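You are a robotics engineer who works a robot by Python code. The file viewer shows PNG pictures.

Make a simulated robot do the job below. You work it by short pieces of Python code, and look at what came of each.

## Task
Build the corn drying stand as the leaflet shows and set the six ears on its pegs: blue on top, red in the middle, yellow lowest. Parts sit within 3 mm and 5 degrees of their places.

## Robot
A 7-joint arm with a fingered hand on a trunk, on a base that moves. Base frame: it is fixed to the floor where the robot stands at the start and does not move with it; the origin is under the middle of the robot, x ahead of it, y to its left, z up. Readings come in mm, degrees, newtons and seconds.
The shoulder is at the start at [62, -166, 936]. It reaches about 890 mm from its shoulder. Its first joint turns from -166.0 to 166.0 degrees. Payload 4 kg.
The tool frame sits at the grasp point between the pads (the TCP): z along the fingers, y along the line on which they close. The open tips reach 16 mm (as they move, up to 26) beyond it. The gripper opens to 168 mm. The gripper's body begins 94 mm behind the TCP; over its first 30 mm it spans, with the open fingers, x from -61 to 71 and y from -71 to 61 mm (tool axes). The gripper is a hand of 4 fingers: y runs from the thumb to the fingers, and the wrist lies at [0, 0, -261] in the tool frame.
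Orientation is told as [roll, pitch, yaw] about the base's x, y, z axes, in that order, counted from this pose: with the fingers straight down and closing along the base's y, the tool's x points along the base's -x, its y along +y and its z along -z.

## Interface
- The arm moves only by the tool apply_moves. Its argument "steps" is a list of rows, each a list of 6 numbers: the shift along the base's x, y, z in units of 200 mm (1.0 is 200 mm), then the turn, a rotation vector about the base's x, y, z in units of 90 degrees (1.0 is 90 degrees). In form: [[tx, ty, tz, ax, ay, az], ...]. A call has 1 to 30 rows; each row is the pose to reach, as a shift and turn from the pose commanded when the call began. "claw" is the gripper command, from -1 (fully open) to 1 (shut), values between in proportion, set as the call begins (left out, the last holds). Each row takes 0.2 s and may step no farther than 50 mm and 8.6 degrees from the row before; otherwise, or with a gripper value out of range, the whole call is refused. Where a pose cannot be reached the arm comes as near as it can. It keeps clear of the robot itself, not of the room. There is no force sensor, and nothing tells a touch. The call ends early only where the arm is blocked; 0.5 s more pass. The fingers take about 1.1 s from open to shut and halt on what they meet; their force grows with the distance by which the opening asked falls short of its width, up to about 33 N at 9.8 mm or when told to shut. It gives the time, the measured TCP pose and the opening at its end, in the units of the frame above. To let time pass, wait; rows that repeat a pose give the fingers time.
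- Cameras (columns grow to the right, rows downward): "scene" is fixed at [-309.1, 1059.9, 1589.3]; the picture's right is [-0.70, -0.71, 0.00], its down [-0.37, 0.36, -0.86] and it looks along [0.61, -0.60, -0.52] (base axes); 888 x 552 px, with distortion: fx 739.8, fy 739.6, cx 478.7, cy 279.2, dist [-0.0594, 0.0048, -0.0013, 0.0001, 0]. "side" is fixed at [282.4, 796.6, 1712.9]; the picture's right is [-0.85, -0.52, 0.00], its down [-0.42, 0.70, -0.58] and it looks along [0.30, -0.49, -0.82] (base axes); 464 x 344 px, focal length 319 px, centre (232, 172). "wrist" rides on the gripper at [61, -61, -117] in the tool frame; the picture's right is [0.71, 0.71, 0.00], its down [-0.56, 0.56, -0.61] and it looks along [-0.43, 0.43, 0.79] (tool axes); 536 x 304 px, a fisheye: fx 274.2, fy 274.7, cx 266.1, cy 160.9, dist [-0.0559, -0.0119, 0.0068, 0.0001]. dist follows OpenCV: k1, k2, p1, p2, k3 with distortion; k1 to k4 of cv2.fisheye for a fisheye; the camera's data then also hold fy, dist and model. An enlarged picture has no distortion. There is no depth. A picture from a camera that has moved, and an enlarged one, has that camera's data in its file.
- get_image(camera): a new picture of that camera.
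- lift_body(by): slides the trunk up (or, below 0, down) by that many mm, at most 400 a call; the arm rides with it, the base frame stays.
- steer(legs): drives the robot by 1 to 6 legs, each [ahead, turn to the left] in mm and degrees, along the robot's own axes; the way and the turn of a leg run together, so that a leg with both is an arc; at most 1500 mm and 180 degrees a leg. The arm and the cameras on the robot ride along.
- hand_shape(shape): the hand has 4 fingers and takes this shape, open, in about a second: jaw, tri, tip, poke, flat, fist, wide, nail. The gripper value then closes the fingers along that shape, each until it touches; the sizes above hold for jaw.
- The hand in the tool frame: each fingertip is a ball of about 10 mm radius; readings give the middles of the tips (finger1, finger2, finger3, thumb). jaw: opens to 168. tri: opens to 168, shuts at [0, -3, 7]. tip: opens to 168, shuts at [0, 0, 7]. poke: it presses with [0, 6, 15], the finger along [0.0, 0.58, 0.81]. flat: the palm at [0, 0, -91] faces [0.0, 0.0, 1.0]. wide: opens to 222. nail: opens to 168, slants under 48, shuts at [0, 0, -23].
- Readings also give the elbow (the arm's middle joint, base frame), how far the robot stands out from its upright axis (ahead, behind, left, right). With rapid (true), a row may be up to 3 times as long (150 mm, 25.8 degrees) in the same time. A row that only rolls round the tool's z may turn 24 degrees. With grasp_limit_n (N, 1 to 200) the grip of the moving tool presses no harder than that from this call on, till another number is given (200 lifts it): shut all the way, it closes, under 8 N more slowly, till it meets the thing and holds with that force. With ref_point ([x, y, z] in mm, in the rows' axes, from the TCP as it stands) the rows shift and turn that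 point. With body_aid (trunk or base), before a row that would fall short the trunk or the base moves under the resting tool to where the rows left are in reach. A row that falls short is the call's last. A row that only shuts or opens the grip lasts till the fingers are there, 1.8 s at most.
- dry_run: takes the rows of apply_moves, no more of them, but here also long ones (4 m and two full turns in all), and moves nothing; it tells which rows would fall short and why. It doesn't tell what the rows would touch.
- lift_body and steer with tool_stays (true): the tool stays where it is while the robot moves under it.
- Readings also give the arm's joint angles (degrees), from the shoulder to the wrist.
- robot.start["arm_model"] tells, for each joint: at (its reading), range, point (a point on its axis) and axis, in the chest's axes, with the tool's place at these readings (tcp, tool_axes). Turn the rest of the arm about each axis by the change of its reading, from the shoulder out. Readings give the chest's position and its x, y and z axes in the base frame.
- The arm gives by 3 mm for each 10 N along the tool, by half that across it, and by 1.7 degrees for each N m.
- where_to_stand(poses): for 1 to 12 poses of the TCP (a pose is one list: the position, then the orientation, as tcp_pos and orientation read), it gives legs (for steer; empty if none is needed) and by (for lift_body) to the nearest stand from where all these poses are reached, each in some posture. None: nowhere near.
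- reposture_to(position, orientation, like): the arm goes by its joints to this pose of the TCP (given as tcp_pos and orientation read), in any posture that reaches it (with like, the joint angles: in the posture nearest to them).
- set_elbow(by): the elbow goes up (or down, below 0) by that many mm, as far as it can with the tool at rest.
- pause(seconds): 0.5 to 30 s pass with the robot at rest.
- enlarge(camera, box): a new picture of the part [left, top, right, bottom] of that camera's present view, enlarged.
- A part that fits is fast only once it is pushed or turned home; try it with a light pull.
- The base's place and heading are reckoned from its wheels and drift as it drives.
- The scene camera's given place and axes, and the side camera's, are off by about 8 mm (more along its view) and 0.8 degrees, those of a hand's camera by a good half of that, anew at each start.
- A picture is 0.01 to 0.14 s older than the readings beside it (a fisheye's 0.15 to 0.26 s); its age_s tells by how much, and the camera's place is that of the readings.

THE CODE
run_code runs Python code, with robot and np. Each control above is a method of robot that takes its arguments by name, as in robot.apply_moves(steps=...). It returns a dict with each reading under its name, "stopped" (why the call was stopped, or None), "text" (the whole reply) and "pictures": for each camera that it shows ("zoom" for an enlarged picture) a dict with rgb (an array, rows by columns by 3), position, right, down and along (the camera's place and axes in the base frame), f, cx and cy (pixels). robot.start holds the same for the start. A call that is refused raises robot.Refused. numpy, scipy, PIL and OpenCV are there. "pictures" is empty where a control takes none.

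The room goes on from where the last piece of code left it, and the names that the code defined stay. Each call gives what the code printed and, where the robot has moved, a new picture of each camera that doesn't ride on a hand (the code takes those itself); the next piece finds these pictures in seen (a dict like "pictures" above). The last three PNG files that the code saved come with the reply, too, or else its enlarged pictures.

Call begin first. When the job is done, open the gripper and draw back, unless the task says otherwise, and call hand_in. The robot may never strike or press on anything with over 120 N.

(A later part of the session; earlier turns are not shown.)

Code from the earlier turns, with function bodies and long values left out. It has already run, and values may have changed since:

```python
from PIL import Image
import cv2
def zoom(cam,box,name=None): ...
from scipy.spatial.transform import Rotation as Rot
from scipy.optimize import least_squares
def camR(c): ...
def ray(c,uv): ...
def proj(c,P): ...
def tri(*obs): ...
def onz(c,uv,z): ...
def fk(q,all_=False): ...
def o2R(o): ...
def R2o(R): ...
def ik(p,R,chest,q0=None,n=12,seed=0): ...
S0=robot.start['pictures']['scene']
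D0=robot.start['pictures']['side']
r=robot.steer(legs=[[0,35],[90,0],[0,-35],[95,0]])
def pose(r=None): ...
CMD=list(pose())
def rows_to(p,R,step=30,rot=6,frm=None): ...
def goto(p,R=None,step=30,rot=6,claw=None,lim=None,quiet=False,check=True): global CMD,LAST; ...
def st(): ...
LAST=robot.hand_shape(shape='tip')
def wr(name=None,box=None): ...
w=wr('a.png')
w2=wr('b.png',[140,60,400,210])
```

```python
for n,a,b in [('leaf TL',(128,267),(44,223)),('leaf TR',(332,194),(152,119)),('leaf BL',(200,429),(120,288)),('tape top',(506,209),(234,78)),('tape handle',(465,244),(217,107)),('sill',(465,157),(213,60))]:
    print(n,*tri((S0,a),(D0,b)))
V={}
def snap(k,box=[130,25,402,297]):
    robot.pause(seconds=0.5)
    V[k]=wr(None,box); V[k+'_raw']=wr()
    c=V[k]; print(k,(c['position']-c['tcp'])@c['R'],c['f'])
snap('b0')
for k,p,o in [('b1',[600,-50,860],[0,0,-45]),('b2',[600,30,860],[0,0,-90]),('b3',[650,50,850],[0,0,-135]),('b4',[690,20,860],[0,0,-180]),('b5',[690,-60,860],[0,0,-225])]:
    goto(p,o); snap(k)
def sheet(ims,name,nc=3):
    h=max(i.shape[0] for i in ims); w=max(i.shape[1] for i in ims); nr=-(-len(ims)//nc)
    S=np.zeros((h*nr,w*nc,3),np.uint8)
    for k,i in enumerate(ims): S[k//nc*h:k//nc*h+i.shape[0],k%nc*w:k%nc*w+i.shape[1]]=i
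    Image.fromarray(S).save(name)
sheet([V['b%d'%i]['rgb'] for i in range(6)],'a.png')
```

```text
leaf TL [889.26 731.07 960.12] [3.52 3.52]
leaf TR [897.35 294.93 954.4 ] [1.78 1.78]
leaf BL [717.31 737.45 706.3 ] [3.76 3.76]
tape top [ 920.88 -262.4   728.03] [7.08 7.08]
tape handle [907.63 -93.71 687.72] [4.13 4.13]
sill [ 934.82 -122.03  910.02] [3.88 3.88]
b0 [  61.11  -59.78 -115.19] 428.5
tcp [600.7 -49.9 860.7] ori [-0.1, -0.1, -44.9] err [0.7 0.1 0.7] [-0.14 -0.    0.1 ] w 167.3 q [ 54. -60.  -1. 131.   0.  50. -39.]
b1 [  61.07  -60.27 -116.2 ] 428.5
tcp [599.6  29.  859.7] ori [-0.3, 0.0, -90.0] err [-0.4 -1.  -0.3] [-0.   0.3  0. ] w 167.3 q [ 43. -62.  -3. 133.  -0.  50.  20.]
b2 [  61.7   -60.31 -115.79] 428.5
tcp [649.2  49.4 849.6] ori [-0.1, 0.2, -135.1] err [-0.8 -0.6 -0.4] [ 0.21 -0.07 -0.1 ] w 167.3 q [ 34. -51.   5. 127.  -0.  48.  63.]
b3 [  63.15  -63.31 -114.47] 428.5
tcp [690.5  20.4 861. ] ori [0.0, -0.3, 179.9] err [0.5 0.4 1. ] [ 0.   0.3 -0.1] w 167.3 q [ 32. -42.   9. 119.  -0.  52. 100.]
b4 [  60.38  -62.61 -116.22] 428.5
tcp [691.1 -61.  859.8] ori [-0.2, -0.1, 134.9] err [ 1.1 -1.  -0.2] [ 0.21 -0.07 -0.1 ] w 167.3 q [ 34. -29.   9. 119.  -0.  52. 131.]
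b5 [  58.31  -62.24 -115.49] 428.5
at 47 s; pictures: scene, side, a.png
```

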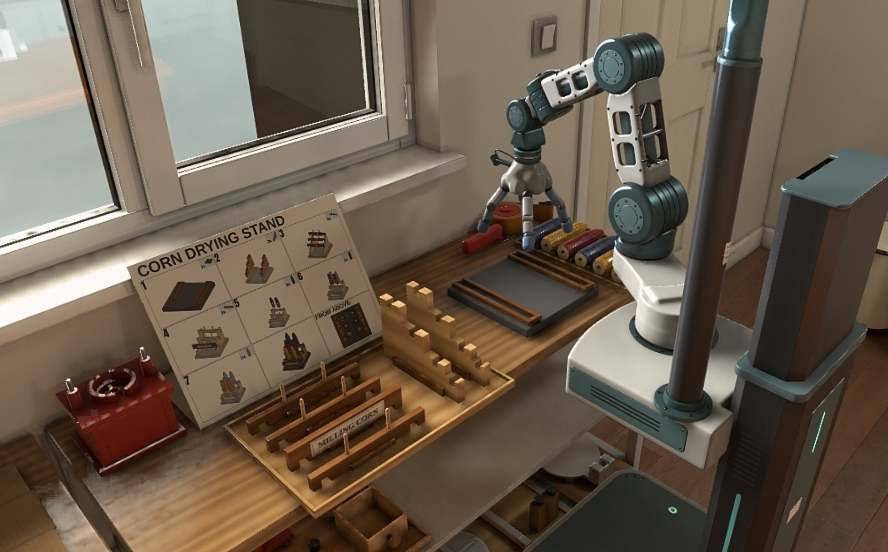

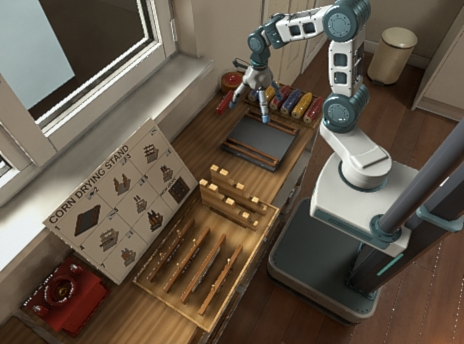

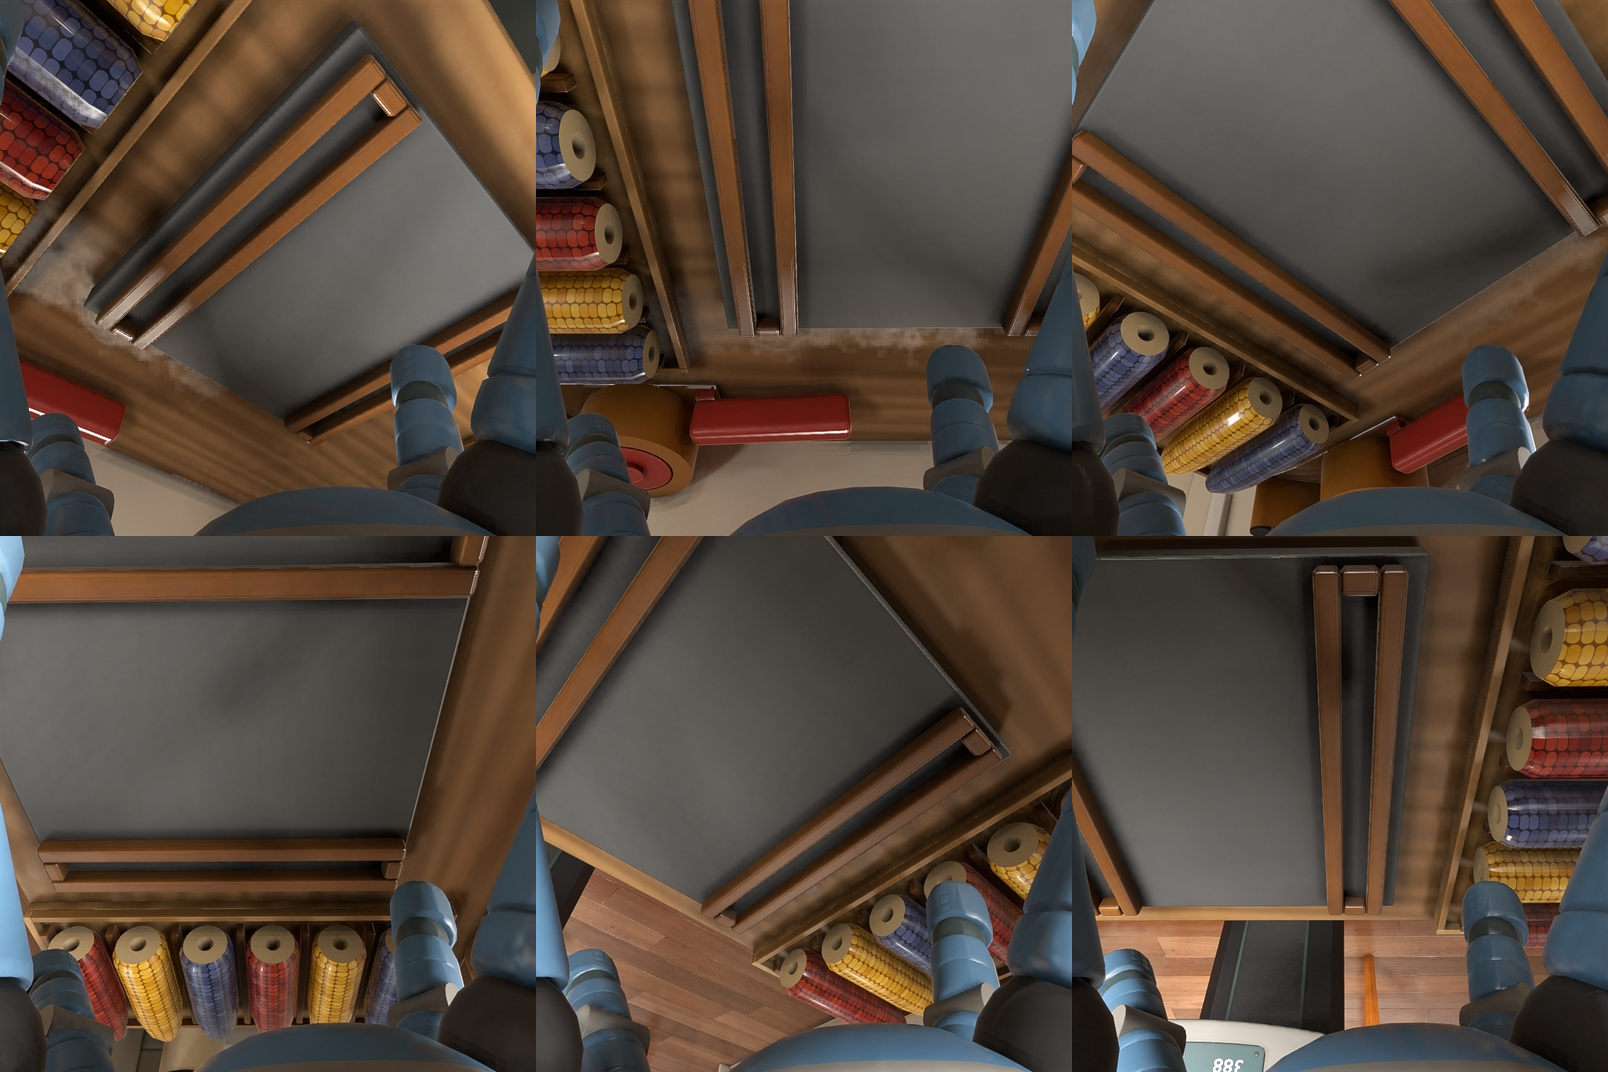

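```python
Rc0=np.array([[.7071,.7071,0],[-.5582,.5582,-.6139],[-.4341,.4341,.7894]]).T
for i in range(6):
  for sfx in ['','_raw']:
    c=V['b%d'%i+sfx]; print(i,c['position']-c['tcp']-c['R']@[61,-61,-117], Rot.from_matrix(camR(c)@(c['R']@Rc0).T).as_rotvec(degrees=True))
for k in range(4):
    r=robot.pause(seconds=0.5); g=robot.get_image(camera='wrist'); print(r['tcp_pos'],r['orientation'],g['pictures']['wrist']['position'],g['pictures']['wrist']['along']*100,r['fingertips'][1])
print(g['text']); print(r['text'])
```

```text
0 [-0.12  1.22 -1.81] [ 0.03 -0.04 -0.  ]
0 [-0.12  1.22 -1.81] [ 0.03 -0.04 -0.  ]
1 [ 0.47  0.56 -0.8 ] [-0.01  0.02 -0.11]
1 [ 0.47  0.56 -0.8 ] [-0.01  0.02 -0.11]
2 [ 0.69  0.7  -1.22] [-0.09 -0.02 -0.02]
2 [ 0.69  0.7  -1.22] [-0.09 -0.02 -0.02]
3 [-0.1   3.17 -2.52] [-0.32  0.09  0.1 ]
3 [-0.1   3.17 -2.52] [-0.32  0.09  0.1 ]
4 [-0.62  1.61 -0.78] [-0.03 -0.06  0.19]
4 [-0.62  1.61 -0.78] [-0.03 -0.06  0.19]
5 [-1.02  2.78 -1.51] [-0.08  0.06  0.22]
5 [-1.02  2.78 -1.51] [-0.08  0.06  0.22]
[691.0, -60.7, 859.8] [-0.1, -0.2, 135.1] [776.2 -58.8 975.4] [-61.37   0.03 -78.95] [0.6, 92.4, 6.4]
[691.0, -60.7, 859.8] [-0.1, -0.2, 135.1] [776.2 -58.8 975.4] [-61.37   0.04 -78.95] [0.6, 92.4, 6.4]
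[691.0, -60.7, 859.8] [-0.1, -0.2, 135.1] [776.2 -58.8 975.4] [-61.37   0.04 -78.95] [0.6, 92.4, 6.4]
[691.0, -60.7, 859.8] [-0.1, -0.2, 135.1] [776.2 -58.8 975.4] [-61.37   0.04 -78.95] [0.6, 92.4, 6.4]
taken
t: 49.0
tcp_pos: [691.0, -60.7, 859.8]
orientation: [-0.1, -0.2, 135.1]
gripper_width: 167.3
shape: tip
fingertips: [[124.0, 0.2, -13.8], [0.6, 92.4, 6.4], [-123.9, 0.3, -12.9], [0.7, -92.8, 6.7]]
joint angles: [33.8, -29.5, 8.9, 119.5, -0.2, 51.6, 131.1]
elbow: [443.5, -44.4, 1270.1]
trunk travel left (down, up): [-500.0, 90.0]
robot x, y, heading: [168.8, 50.6, 0.3]
stands out: [636.0, 263.0, 267.0, 267.0]
chest position: [168.2, 52.8, 1016.4]
chest axes: [[1.0, 0.005, 0.0], [-0.005, 1.0, 0.0], [0.0, 0.0, 1.0]]
at 49 s; pictures: scene, side
```

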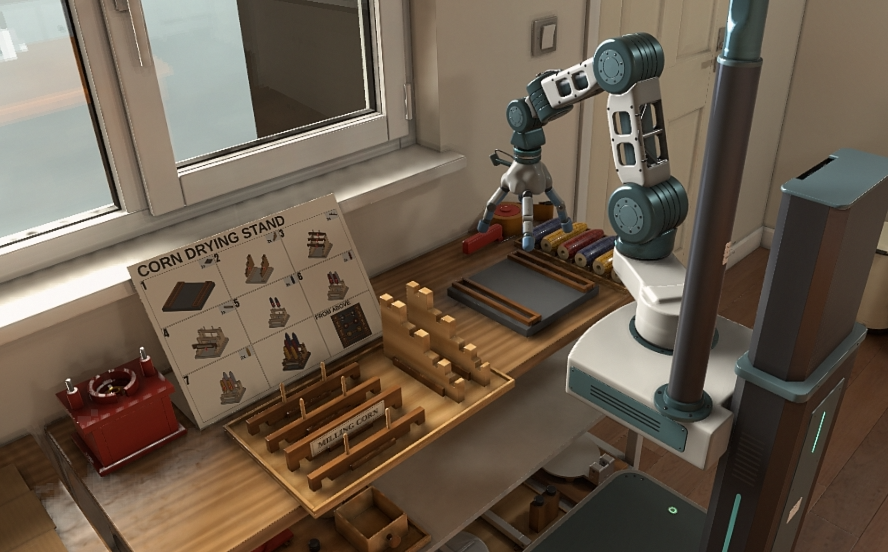

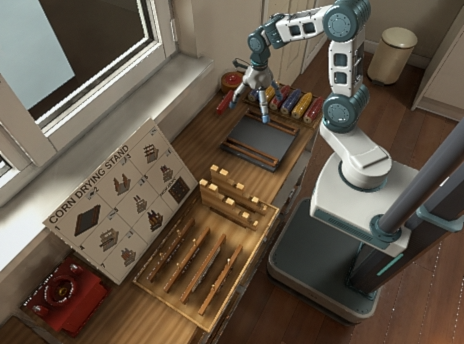

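```python
def snap(k,box=[130,25,402,297]):
    global LAST
    LAST=robot.pause(seconds=0.5)
    V[k]=wr(None,box); V[k]['cmd']=[CMD[0].copy(),CMD[1].copy()]; V[k+'_raw']=wr(); return V[k]
for k,p,o in [('b6',[640,70,880],[0,0,-225]),('b7',[600,50,880],[0,0,-45]),('b8',[640,20,900],[0,0,45]),('s0',[580,230,920],[0,0,45]),('s1',[540,270,920],[0,0,0]),('s2',[520,330,920],[0,0,-45]),('s3',[570,410,920],[0,0,-135]),('r0',[560,540,900],[0,0,-135]),('r1',[510,560,880],[0,0,-45])]:
    goto(p,o); snap(k)
sheet([V[k]['rgb'] for k in ['b6','b7','b8','s0','s1','s2','s3','r0','r1']],'a.png')
```

```text
tcp [638.4  69.1 879.9] ori [-0.1, 0.0, 135.0] err [-1.6 -0.9 -0.1] [ 0.07 -0.07 -0.  ] w 167.3 q [ 22. -38.  -5. 131.   0.  54. 152.]
tcp [599.5  49.8 878.9] ori [0.1, 0.2, -44.9] err [-0.5 -0.2 -1.1] [0.21 0.07 0.1 ] w 167.3 q [ 42. -65.  -4. 130.  -0.  54. -21.]
tcp [639.7  17.9 899.8] ori [0.1, 0.0, 44.9] err [-0.3 -2.1 -0.2] [ 0.07  0.07 -0.1 ] w 167.3 q [  49.  -65.    3.  118.   -0.   60. -118.]
tcp [579.3 230.5 920.5] ori [-0.1, 0.1, 44.8] err [-0.7  0.5  0.5] [-0.14  0.   -0.2 ] w 167.3 q [ 24. -75.   2. 115.   0.  64. -84.]
tcp [539.7 269.8 919.7] ori [0.0, -0.1, 0.0] err [-0.3 -0.2 -0.3] [-0.  -0.1  0. ] w 167.3 q [ 17. -77.  -1. 118.   0.  63. -30.]
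tcp [518.3 330.  920.6] ori [-0.4, -0.3, -44.8] err [-1.7  0.   0.6] [-0.5   0.07  0.2 ] w 167.3 q [ 14. -82.   7. 108.   0.  65.  23.]
tcp [570.9 409.2 919.5] ori [0.0, -0.2, -135.1] err [ 0.9 -0.8 -0.5] [-0.14  0.14 -0.1 ] w 167.3 q [ -0. -63.  18.  93.  -0.  68. 109.]
tcp [560.9 539.5 900.6] ori [0.0, -0.3, -134.9] err [ 0.9 -0.5  0.6] [-0.21  0.21  0.1 ] w 167.3 q [-18. -50.  36.  69.  -0.  75. 114.]
tcp [508.8 559.8 880.4] ori [-0.1, 0.1, -44.8] err [-1.2 -0.2  0.4] [-0.    0.14  0.2 ] w 167.3 q [-14. -61.  40.  67.  -0.  72.  31.]
at 79 s; pictures: scene, side, a.png
```

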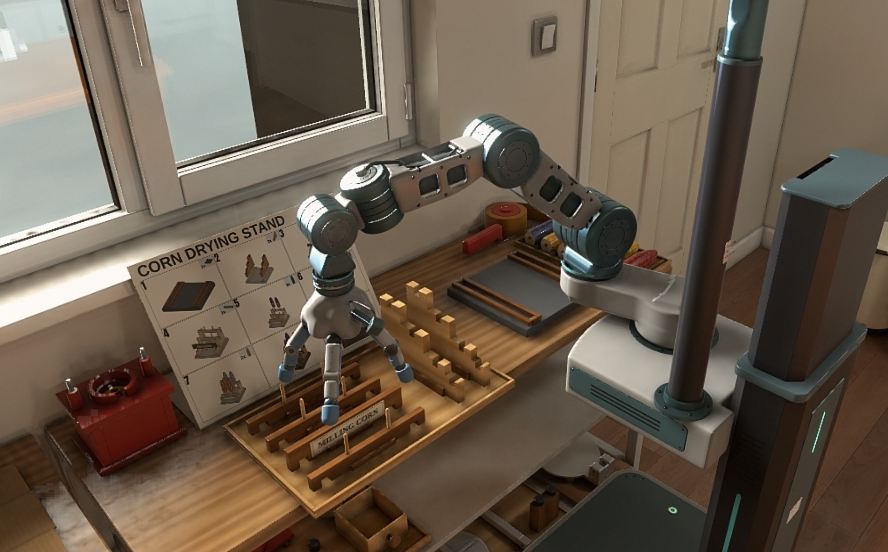

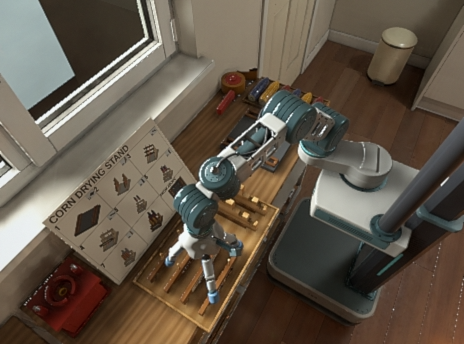

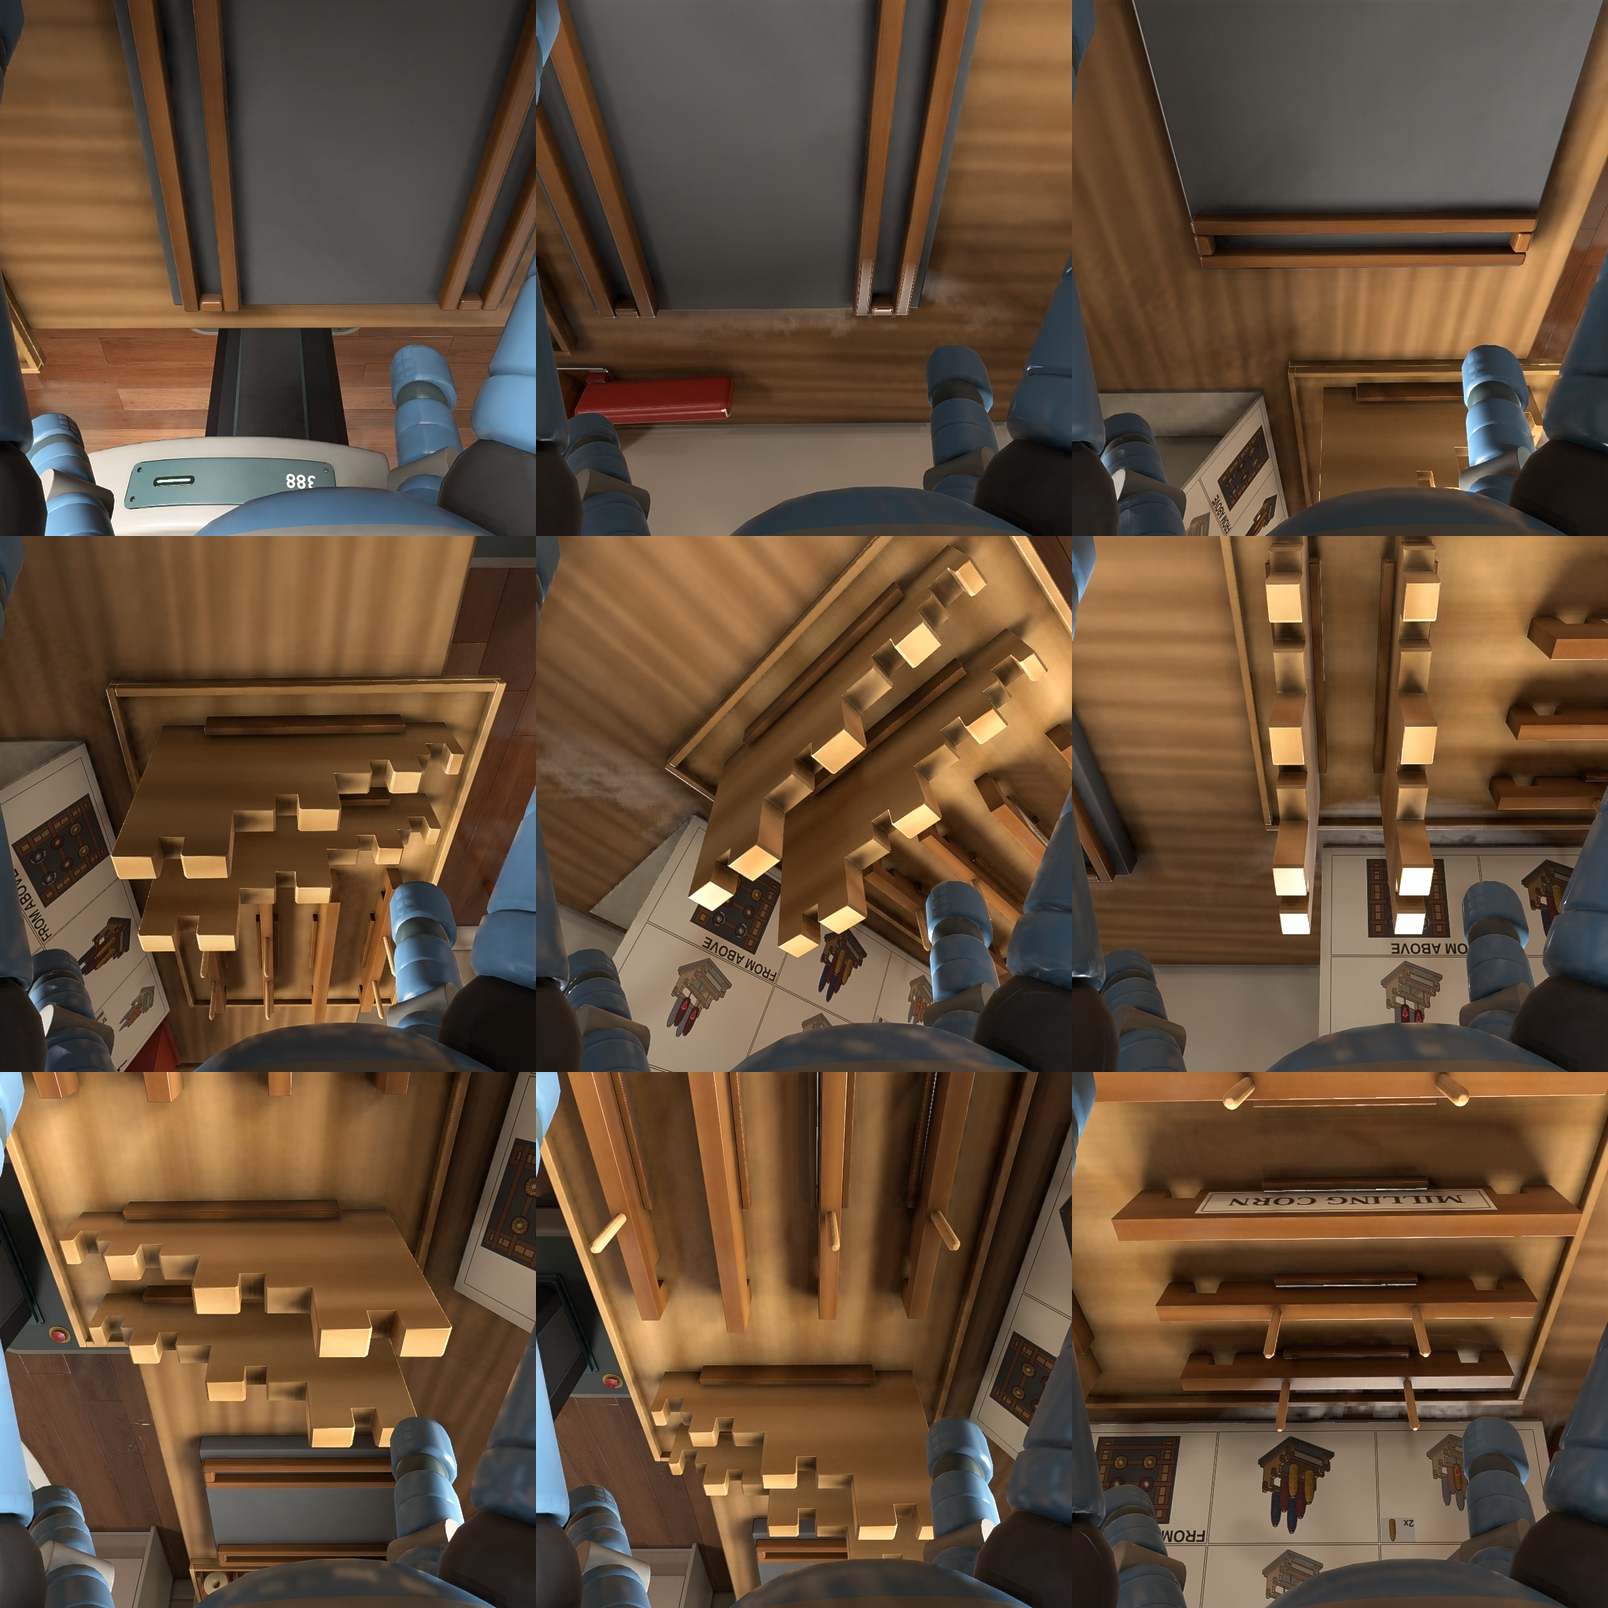

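```python
for k,p,o in [('r2',[560,600,860],[0,0,-90]),('r3',[560,500,880],[0,0,0]),('r4',[620,560,900],[0,0,-180])]:
    goto(p,o); snap(k)
goto([600,250,930],[0,0,-135])
for k,p,o in [('e0',[640,-220,850],[0,0,-135]),('e1',[620,-270,850],[0,0,-45]),('e2',[720,-230,850],[0,0,-135]),('e3',[560,-230,850],[0,0,-135])]:
    if k=='e0': goto([620,-50,900],[0,0,-135])
    goto(p,o); snap(k)
goto([480,-330,930],[0,0,-90])
F={}
def fz(k,cam,box):
    c=dict(zoom(cam,box)); c['cam']=cam; F[k]=c; return c
fz('Sb','scene',[440,245,605,345]); fz('Ss','scene',[372,275,520,410]); fz('Sr','scene',[235,355,435,500]); fz('Se','scene',[515,205,670,295])
fz('Db','side',[215,100,305,178]); fz('Ds','side',[190,155,280,235]); fz('Dr','side',[140,215,250,315]); fz('De','side',[240,70,335,130])
sheet([V[k]['rgb'] for k in ['r2','r3','r4','e0','e1','e2']],'a.png')
sheet([F[k]['rgb'] for k in ['Sb','Ss','Sr','Se']],'b.png',2)
sheet([F[k]['rgb'] for k in ['Db','Ds','Dr','De']],'c.png',2)
```

```text
tcp [560.3 600.5 860.6] ori [-0.1, -0.1, -90.0] err [0.3 0.5 0.6] [-0.1  0.1 -0. ] w 167.3 q [-25. -44.  50.  54.  -0.  76.  70.]
tcp [560.8 499.7 880.7] ori [0.2, -0.1, 0.3] err [ 0.8 -0.3  0.7] [ 0.2 -0.1  0.3] w 167.3 q [ -4. -65.  36.  74.   0.  69. -21.]
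tcp [619.5 558.3 898.2] ori [-0.1, -0.2, -179.8] err [-0.5 -1.7 -1.8] [0.1 0.2 0.2] w 167.3 q [-26. -35.  44.  57.  -1.  79. 152.]
tcp [598.3 249.9 928.6] ori [-0.2, 0.1, -134.8] err [-1.7 -0.1 -1.4] [0.21 0.07 0.2 ] w 167.3 q [ 18. -66.   3. 112.  -0.  66.  94.]
tcp [620.5 -51.4 899.1] ori [-0.2, 0.1, -134.9] err [ 0.5 -1.4 -0.9] [0.21 0.07 0.1 ] w 167.3 q [ 52. -57.  -2. 123.  -0.  59.  50.]
tcp [ 638.4 -220.   849.2] ori [-0.2, 0.0, -134.9] err [-1.6  0.  -0.8] [0.14 0.14 0.1 ] w 167.3 q [ 63. -42.  16. 112.   0.  52.  24.]
tcp [ 620.  -269.9  851.4] ori [0.1, 0.1, -44.7] err [0.  0.1 1.4] [0.14 0.   0.3 ] w 167.3 q [ 75. -50.  21. 104.  -0.  55. -70.]
tcp [ 719.9 -229.   849.8] ori [-0.2, -0.1, -135.1] err [-0.1  1.  -0.2] [ 0.07  0.21 -0.1 ] w 167.3 q [ 55. -34.  29.  92.   0.  59.  25.]
tcp [ 559.4 -231.5  849.9] ori [-0.1, -0.1, -134.9] err [-0.6 -1.5 -0.1] [-0.    0.14  0.1 ] w 167.3 q [ 71. -46.   6. 125.   0.  49.  20.]
tcp [ 480.4 -331.   929.9] ori [0.1, 0.0, -89.8] err [ 0.4 -1.  -0.1] [ 0.  -0.1  0.2] w 167.3 q [ 87. -44.   2. 112.  -0.  66. -42.]
at 112 s; pictures: scene, side, a.png, b.png, c.png
```

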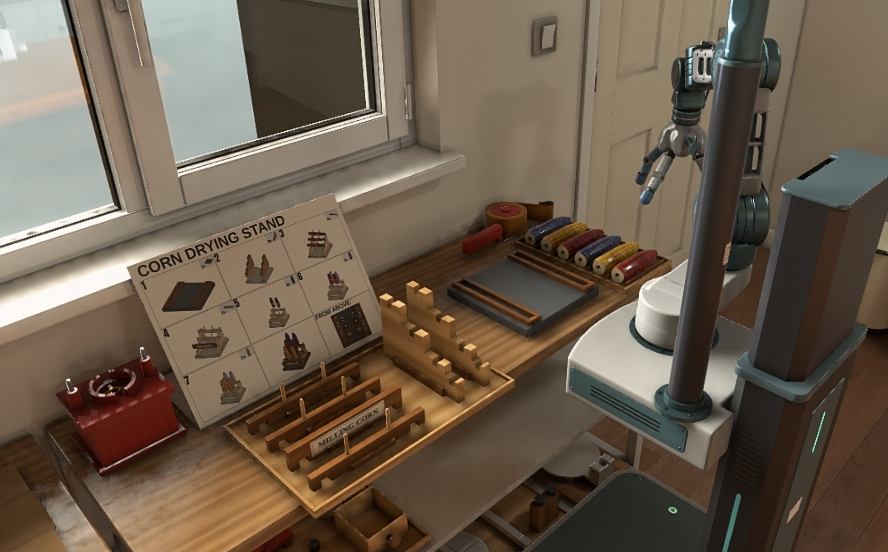

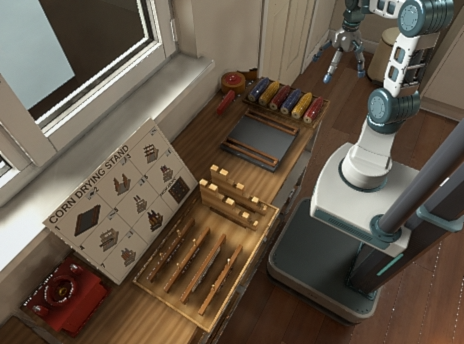

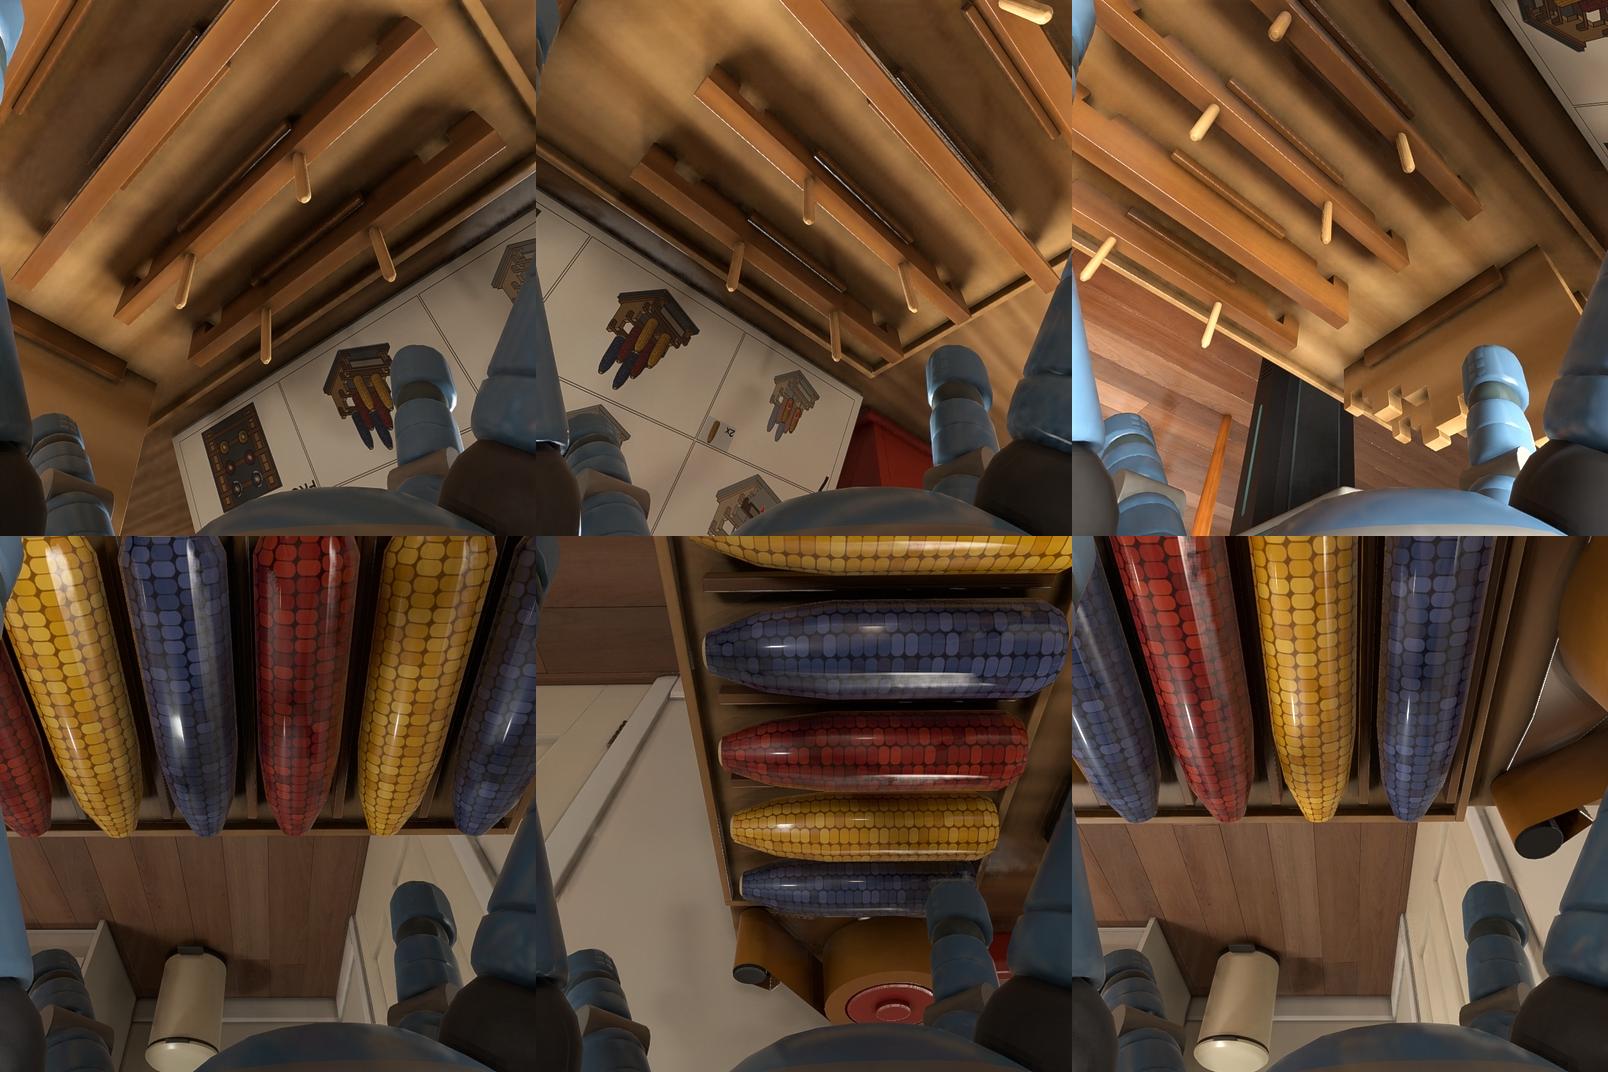

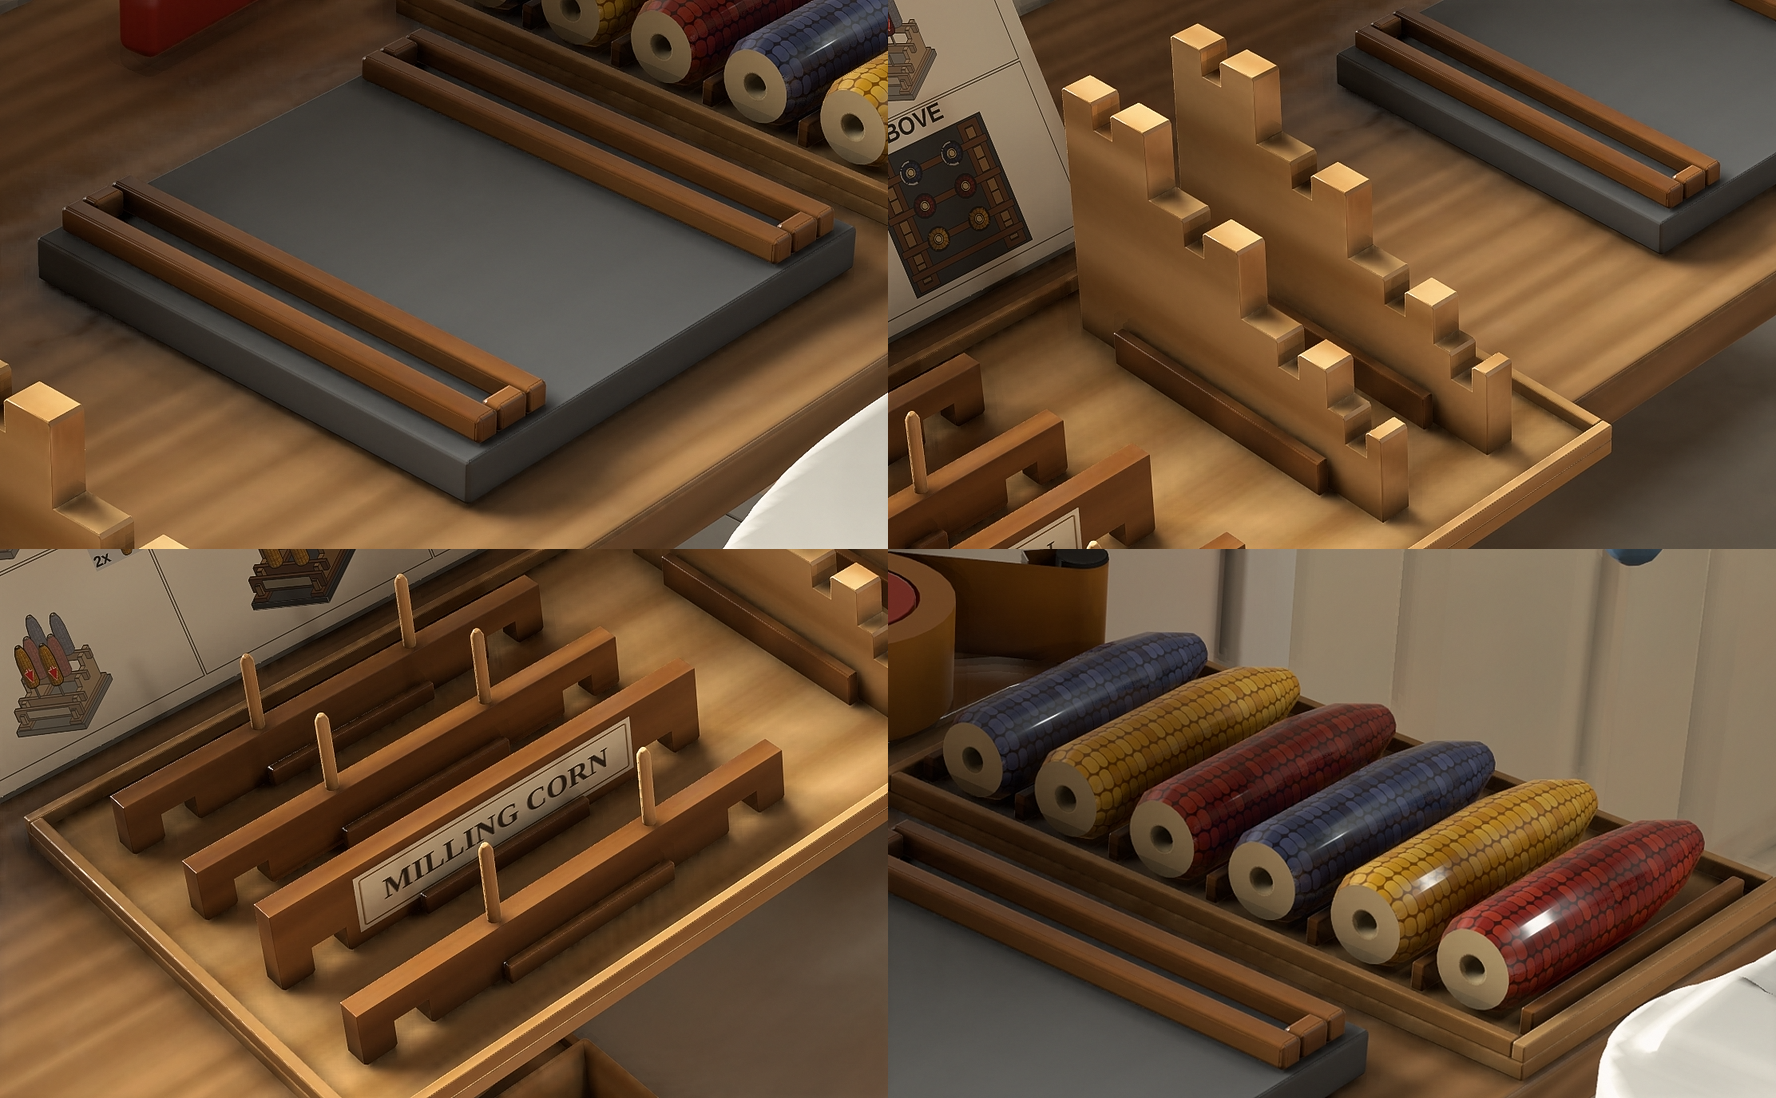

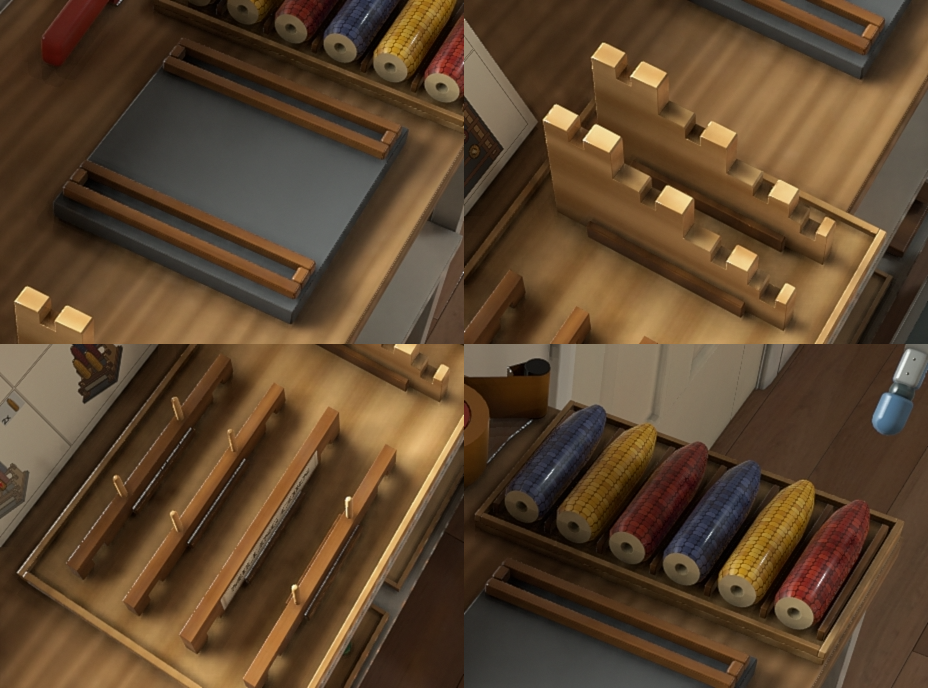

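```python
OBS={
'r0':{'A-':(61,175),'B-':(299,174),'C-':(419,174)},
'r1':{'A-':(158,30),'A+':(390,27),'B-':(197,281),'B+':(354,280),'C-':(209,355),'C+':(344,355)},
'r2':{'B+':(304,197),'B-':(181,304),'C+':(391,276),'C-':(266,359)},
'r3':{'B-':(274,219),'B+':(376,308),'C-':(197,287),'C+':(301,356)},
'r4':{'C+':(205,33),'C-':(337,166),'B+':(125,133),'B-':(255,238),'A+':(14,274),'A-':(134,343)},
'Sr':{'A+':(485,298),'A-':(643,203),'B+':(321,168),'B-':(476,84),'C+':(247,110),'C-':(401,29)},
'Dr':{'A+':(294,243),'A-':(348,155),'B+':(173,169),'B-':(229,87),'C+':(116,134),'C-':(174,55)},
's0':{'P1':(135,331),'P2':(211,331),'P3':(318,284),'P4':(403,246),'Q1':(158,406),'Q2':(216,406),'Q3':(313,359)},
's1':{'P1':(176,356),'P2':(218,327),'P3':(302,216),'P4':(381,110),'Q1':(262,406),'Q2':(306,381),'Q3':(379,285),'Q4':(451,189)},
's2':{'P1':(223,387),'P2':(218,346),'P3':(214,210),'P4':(212,67),'Q1':(338,387),'Q2':(344,346),'Q3':(347,209),'Q4':(349,67)},
's3':{'Q1':(425,270),'Q2':(345,270),'Q3':(217,228),'Q4':(121,195),'P2':(332,366),'P3':(226,318),'P4':(146,284)},
'Ss':{'Q1':(201,89),'Q2':(252,118),'Q3':(345,236),'Q4':(437,355),'P1':(310,37),'P2':(360,64),'P3':(451,178),'P4':(542,292)},
'Ds':{'Q1':(96,118),'Q2':(138,139),'Q3':(211,200),'Q4':(278,259),'P1':(145,55),'P2':(185,75),'P3':(255,134),'P4':(320,192)},
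'b1':{'E3':(42,146),'E4':(73,234),'E5':(97,301),'E6':(116,355)},
'b2':{'E3':(73,334),'E4':(137,369),'E5':(192,399),'E6':(241,424)},
'b3':{'E1':(72,407),'E2':(139,408),'E3':(206,408),'E4':(272,408),'E5':(338,408)},
'b4':{'E1':(257,431),'E2':(303,407),'E3':(354,379),'E5':(480,309)},
'Se':{'E6':(83,210),'E5':(177,248),'E4':(273,288),'E3':(373,330),'E2':(476,373),'E1':(584,419)},
'De':{'E6':(57,162),'E5':(110,182),'E4':(163,203),'E3':(217,225),'E2':(273,247),'E1':(330,269)}}
def getv(k): return V[k] if k in V else F[k]
def orth(M):
    u,s,vt=np.linalg.svd(M); return u@vt
def adj(c,d):   # d: shift (mm) and turn (deg) in the camera's own axes
    R=orth(camR(c)); c=dict(c); c['position']=c['position']+R@d[:3]; R=R@Rot.from_rotvec(d[3:],degrees=True).as_matrix()
    c['right'],c['down'],c['along']=R.T; return c
names=sorted({n for o in OBS.values() for n in o}); wv=[k for k in OBS if k in V]
X0=np.array([tri(*[(getv(k),o[n]) for k,o in OBS.items() if n in o])[0] for n in names])
def ba(x,sp=0.6,sr=0.12):
    G={'wrist':x[:6],'scene':x[6:12],'side':x[12:18]}; D=x[18:18+6*len(wv)].reshape(-1,6); X=x[18+6*len(wv):].reshape(-1,3); res=[]
    for k,o in OBS.items():
        c=getv(k); c=adj(c,G[c['cam']])
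        if k in V: c=adj(c,D[wv.index(k)])
        res.append(((proj(c,X[[names.index(n) for n in o]])-np.array(list(o.values())))/1.0).ravel())
    res+= [(D/[sp,sp,sp,sr,sr,sr]).ravel(), x[:6]/[5,5,5,.5,.5,.5], x[6:12]/[10,10,15,1,1,1], x[12:18]/[10,10,15,1,1,1]]
    return np.concatenate(res)
x0=np.r_[np.zeros(18+6*len(wv)),X0.ravel()]
o=least_squares(ba,x0,loss='soft_l1'); x=o.x
n_=sum(2*len(v) for v in OBS.values()); print('rms',np.sqrt(np.mean(o.fun[:n_]**2)),np.abs(o.fun[:n_]).max())
print(x[:18].reshape(3,6)); print(x[18:18+6*len(wv)].reshape(-1,6))
XP=dict(zip(names,x[18+6*len(wv):].reshape(-1,3)))
for n in names: print(n,XP[n])
G={'wrist':x[:6].copy(),'scene':x[6:12].copy(),'side':x[12:18].copy()}
```

```text
rms 0.6431307597878799 4.8813751981875555
[[ 3.27  2.88  5.59 -0.37 -0.01 -0.35]
 [-3.09 -4.66 -5.27  0.92 -0.21  0.31]
 [ 0.74  0.1  -2.31  0.15 -0.02 -0.06]]
[[-0.17  0.29  0.07 -0.05 -0.02 -0.06]
 [ 0.07 -0.04  0.81  0.01 -0.05  0.07]
 [-0.18  0.01 -0.08 -0.   -0.05  0.03]
 [ 0.23  0.9  -0.15 -0.12  0.06 -0.02]
 [ 0.32 -0.09  0.09  0.04  0.08  0.  ]
 [-0.05 -0.33  0.15  0.07  0.01  0.03]
 [ 0.1   0.2  -1.03 -0.1   0.01 -0.05]
 [-0.2  -0.19  0.13  0.03 -0.03  0.01]
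 [-0.14 -0.7  -0.1   0.1  -0.03  0.02]
 [-0.27  0.01  0.05  0.01 -0.05  0.01]
 [ 0.31 -0.25  0.03  0.06  0.09 -0.01]
 [ 0.34  0.39 -0.38 -0.19  0.05 -0.05]
 [-0.26  0.02  0.25  0.   -0.06 -0.01]]
A+ [457.01 607.99 816.51]
A- [458.2  523.58 816.55]
B+ [577.23 609.87 816.35]
B- [578.41 525.86 816.48]
C+ [636.48 610.91 816.72]
C- [637.89 527.13 817.13]
E1 [ 501.02 -160.59  770.41]
E2 [ 553.46 -160.14  770.66]
E3 [ 605.52 -159.78  770.36]
E4 [ 657.15 -158.32  771.11]
E5 [ 709.3  -157.89  770.83]
E6 [ 761.71 -156.71  770.47]
P1 [643.34 309.02 884.59]
P2 [607.77 308.74 885.2 ]
P3 [548.39 307.47 849.39]
P4 [491.21 306.1  814.03]
Q1 [642.44 374.11 884.52]
Q2 [607.15 373.55 884.58]
Q3 [547.06 372.39 849.52]
Q4 [489.26 371.41 814.36]
at 112 s; pictures: none, as the robot has not moved
```

```python
DV={k:x[18+6*i:24+6*i] for i,k in enumerate(wv)}
def cv_(k):
    c=getv(k); c=adj(c,G[c['cam']])
    if k in DV: c=adj(c,DV[k])
    return c
def ortho(c,O,ex,ey,ur,vr,s=4,grid=10):
    O=np.array(O,float);ex=np.array(ex,float);ey=np.array(ey,float)
    us=np.arange(ur[0],ur[1],1/s); vs=np.arange(vr[1],vr[0],-1/s); U,W=np.meshgrid(us,vs)
    P=O+U[...,None]*ex+W[...,None]*ey; uv=proj(c,P.reshape(-1,3)).reshape(*U.shape,2).astype(np.float32)
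    im=cv2.remap(c['rgb'],uv[...,0],uv[...,1],cv2.INTER_CUBIC)
    im=np.clip(255*(im/255.)**0.75,0,255).astype(np.uint8)
    if grid:
        for u in np.arange(np.ceil(ur[0]/grid)*grid,ur[1],grid):
            for v in np.arange(np.ceil(vr[0]/grid)*grid,vr[1],grid):
                cv2.circle(im,(int(round((u-ur[0])*s)),int(round((vr[1]-v)*s))),1,(0,255,255),-1)
            if round(u/grid)%2==0: cv2.putText(im,'%d'%u,(int((u-ur[0])*s)-12,12),0,0.4,(0,255,0),1)
        for v in np.arange(np.ceil(vr[0]/grid)*grid,vr[1],grid): cv2.putText(im,'%d'%v,(0,int((vr[1]-v)*s)+4),0,0.4,(0,255,0),1)
    return im
def Rz(a): return Rot.from_euler('z',a,degrees=True).as_matrix()
Ry_=Rz(1.05); ex,ey,ez=Ry_.T
a=ortho(cv_('Ss'),XP['Q1']*[1,1,0]+ey*9,ex,ez,(-210,30),(735,895)); b=ortho(cv_('s3'),XP['Q1']*[1,1,0]+ey*9,ex,ez,(-210,30),(735,895))
Image.fromarray(np.hstack([a,b])).save('a.png')
cB=(XP['B+']+XP['B-'])/2*[1,1,0]
a=ortho(cv_('Sr'),cB-ex*7,-ey,ez,(-130,130),(735,825)); b=ortho(cv_('r1'),cB-ex*7,-ey,ez,(-130,130),(735,825)); c=ortho(cv_('Sr'),cB-ex*67,-ey,ez,(-130,130),(735,825))
Image.fromarray(np.vstack([a,b,c])).save('b.png')
print(tri((cv_('Sb'),(467,462)),(cv_('Db'),(293,307))),tri((cv_('Sb'),(506,395)),(cv_('Db'),(300,274))),tri((cv_('Sb'),(797,222)),(cv_('b0'),(389,98)),(cv_('b4'),(192,383))),tri((cv_('b0'),(127,328)),(cv_('b5'),(288,43)),(cv_('b4'),(445,206))))
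```

```text
(array([507.66, 130.55, 760.26]), array([1.36, 1.36])) (array([514.32, 104.37, 773.83]), array([0.6, 0.6])) (array([515.67, -74.25, 774.21]), array([0.41, 1.11, 1.13])) (array([732.38, -70.4 , 770.71]), array([2.71, 1.  , 3.05]))
at 112 s; pictures: a.png, b.png
```

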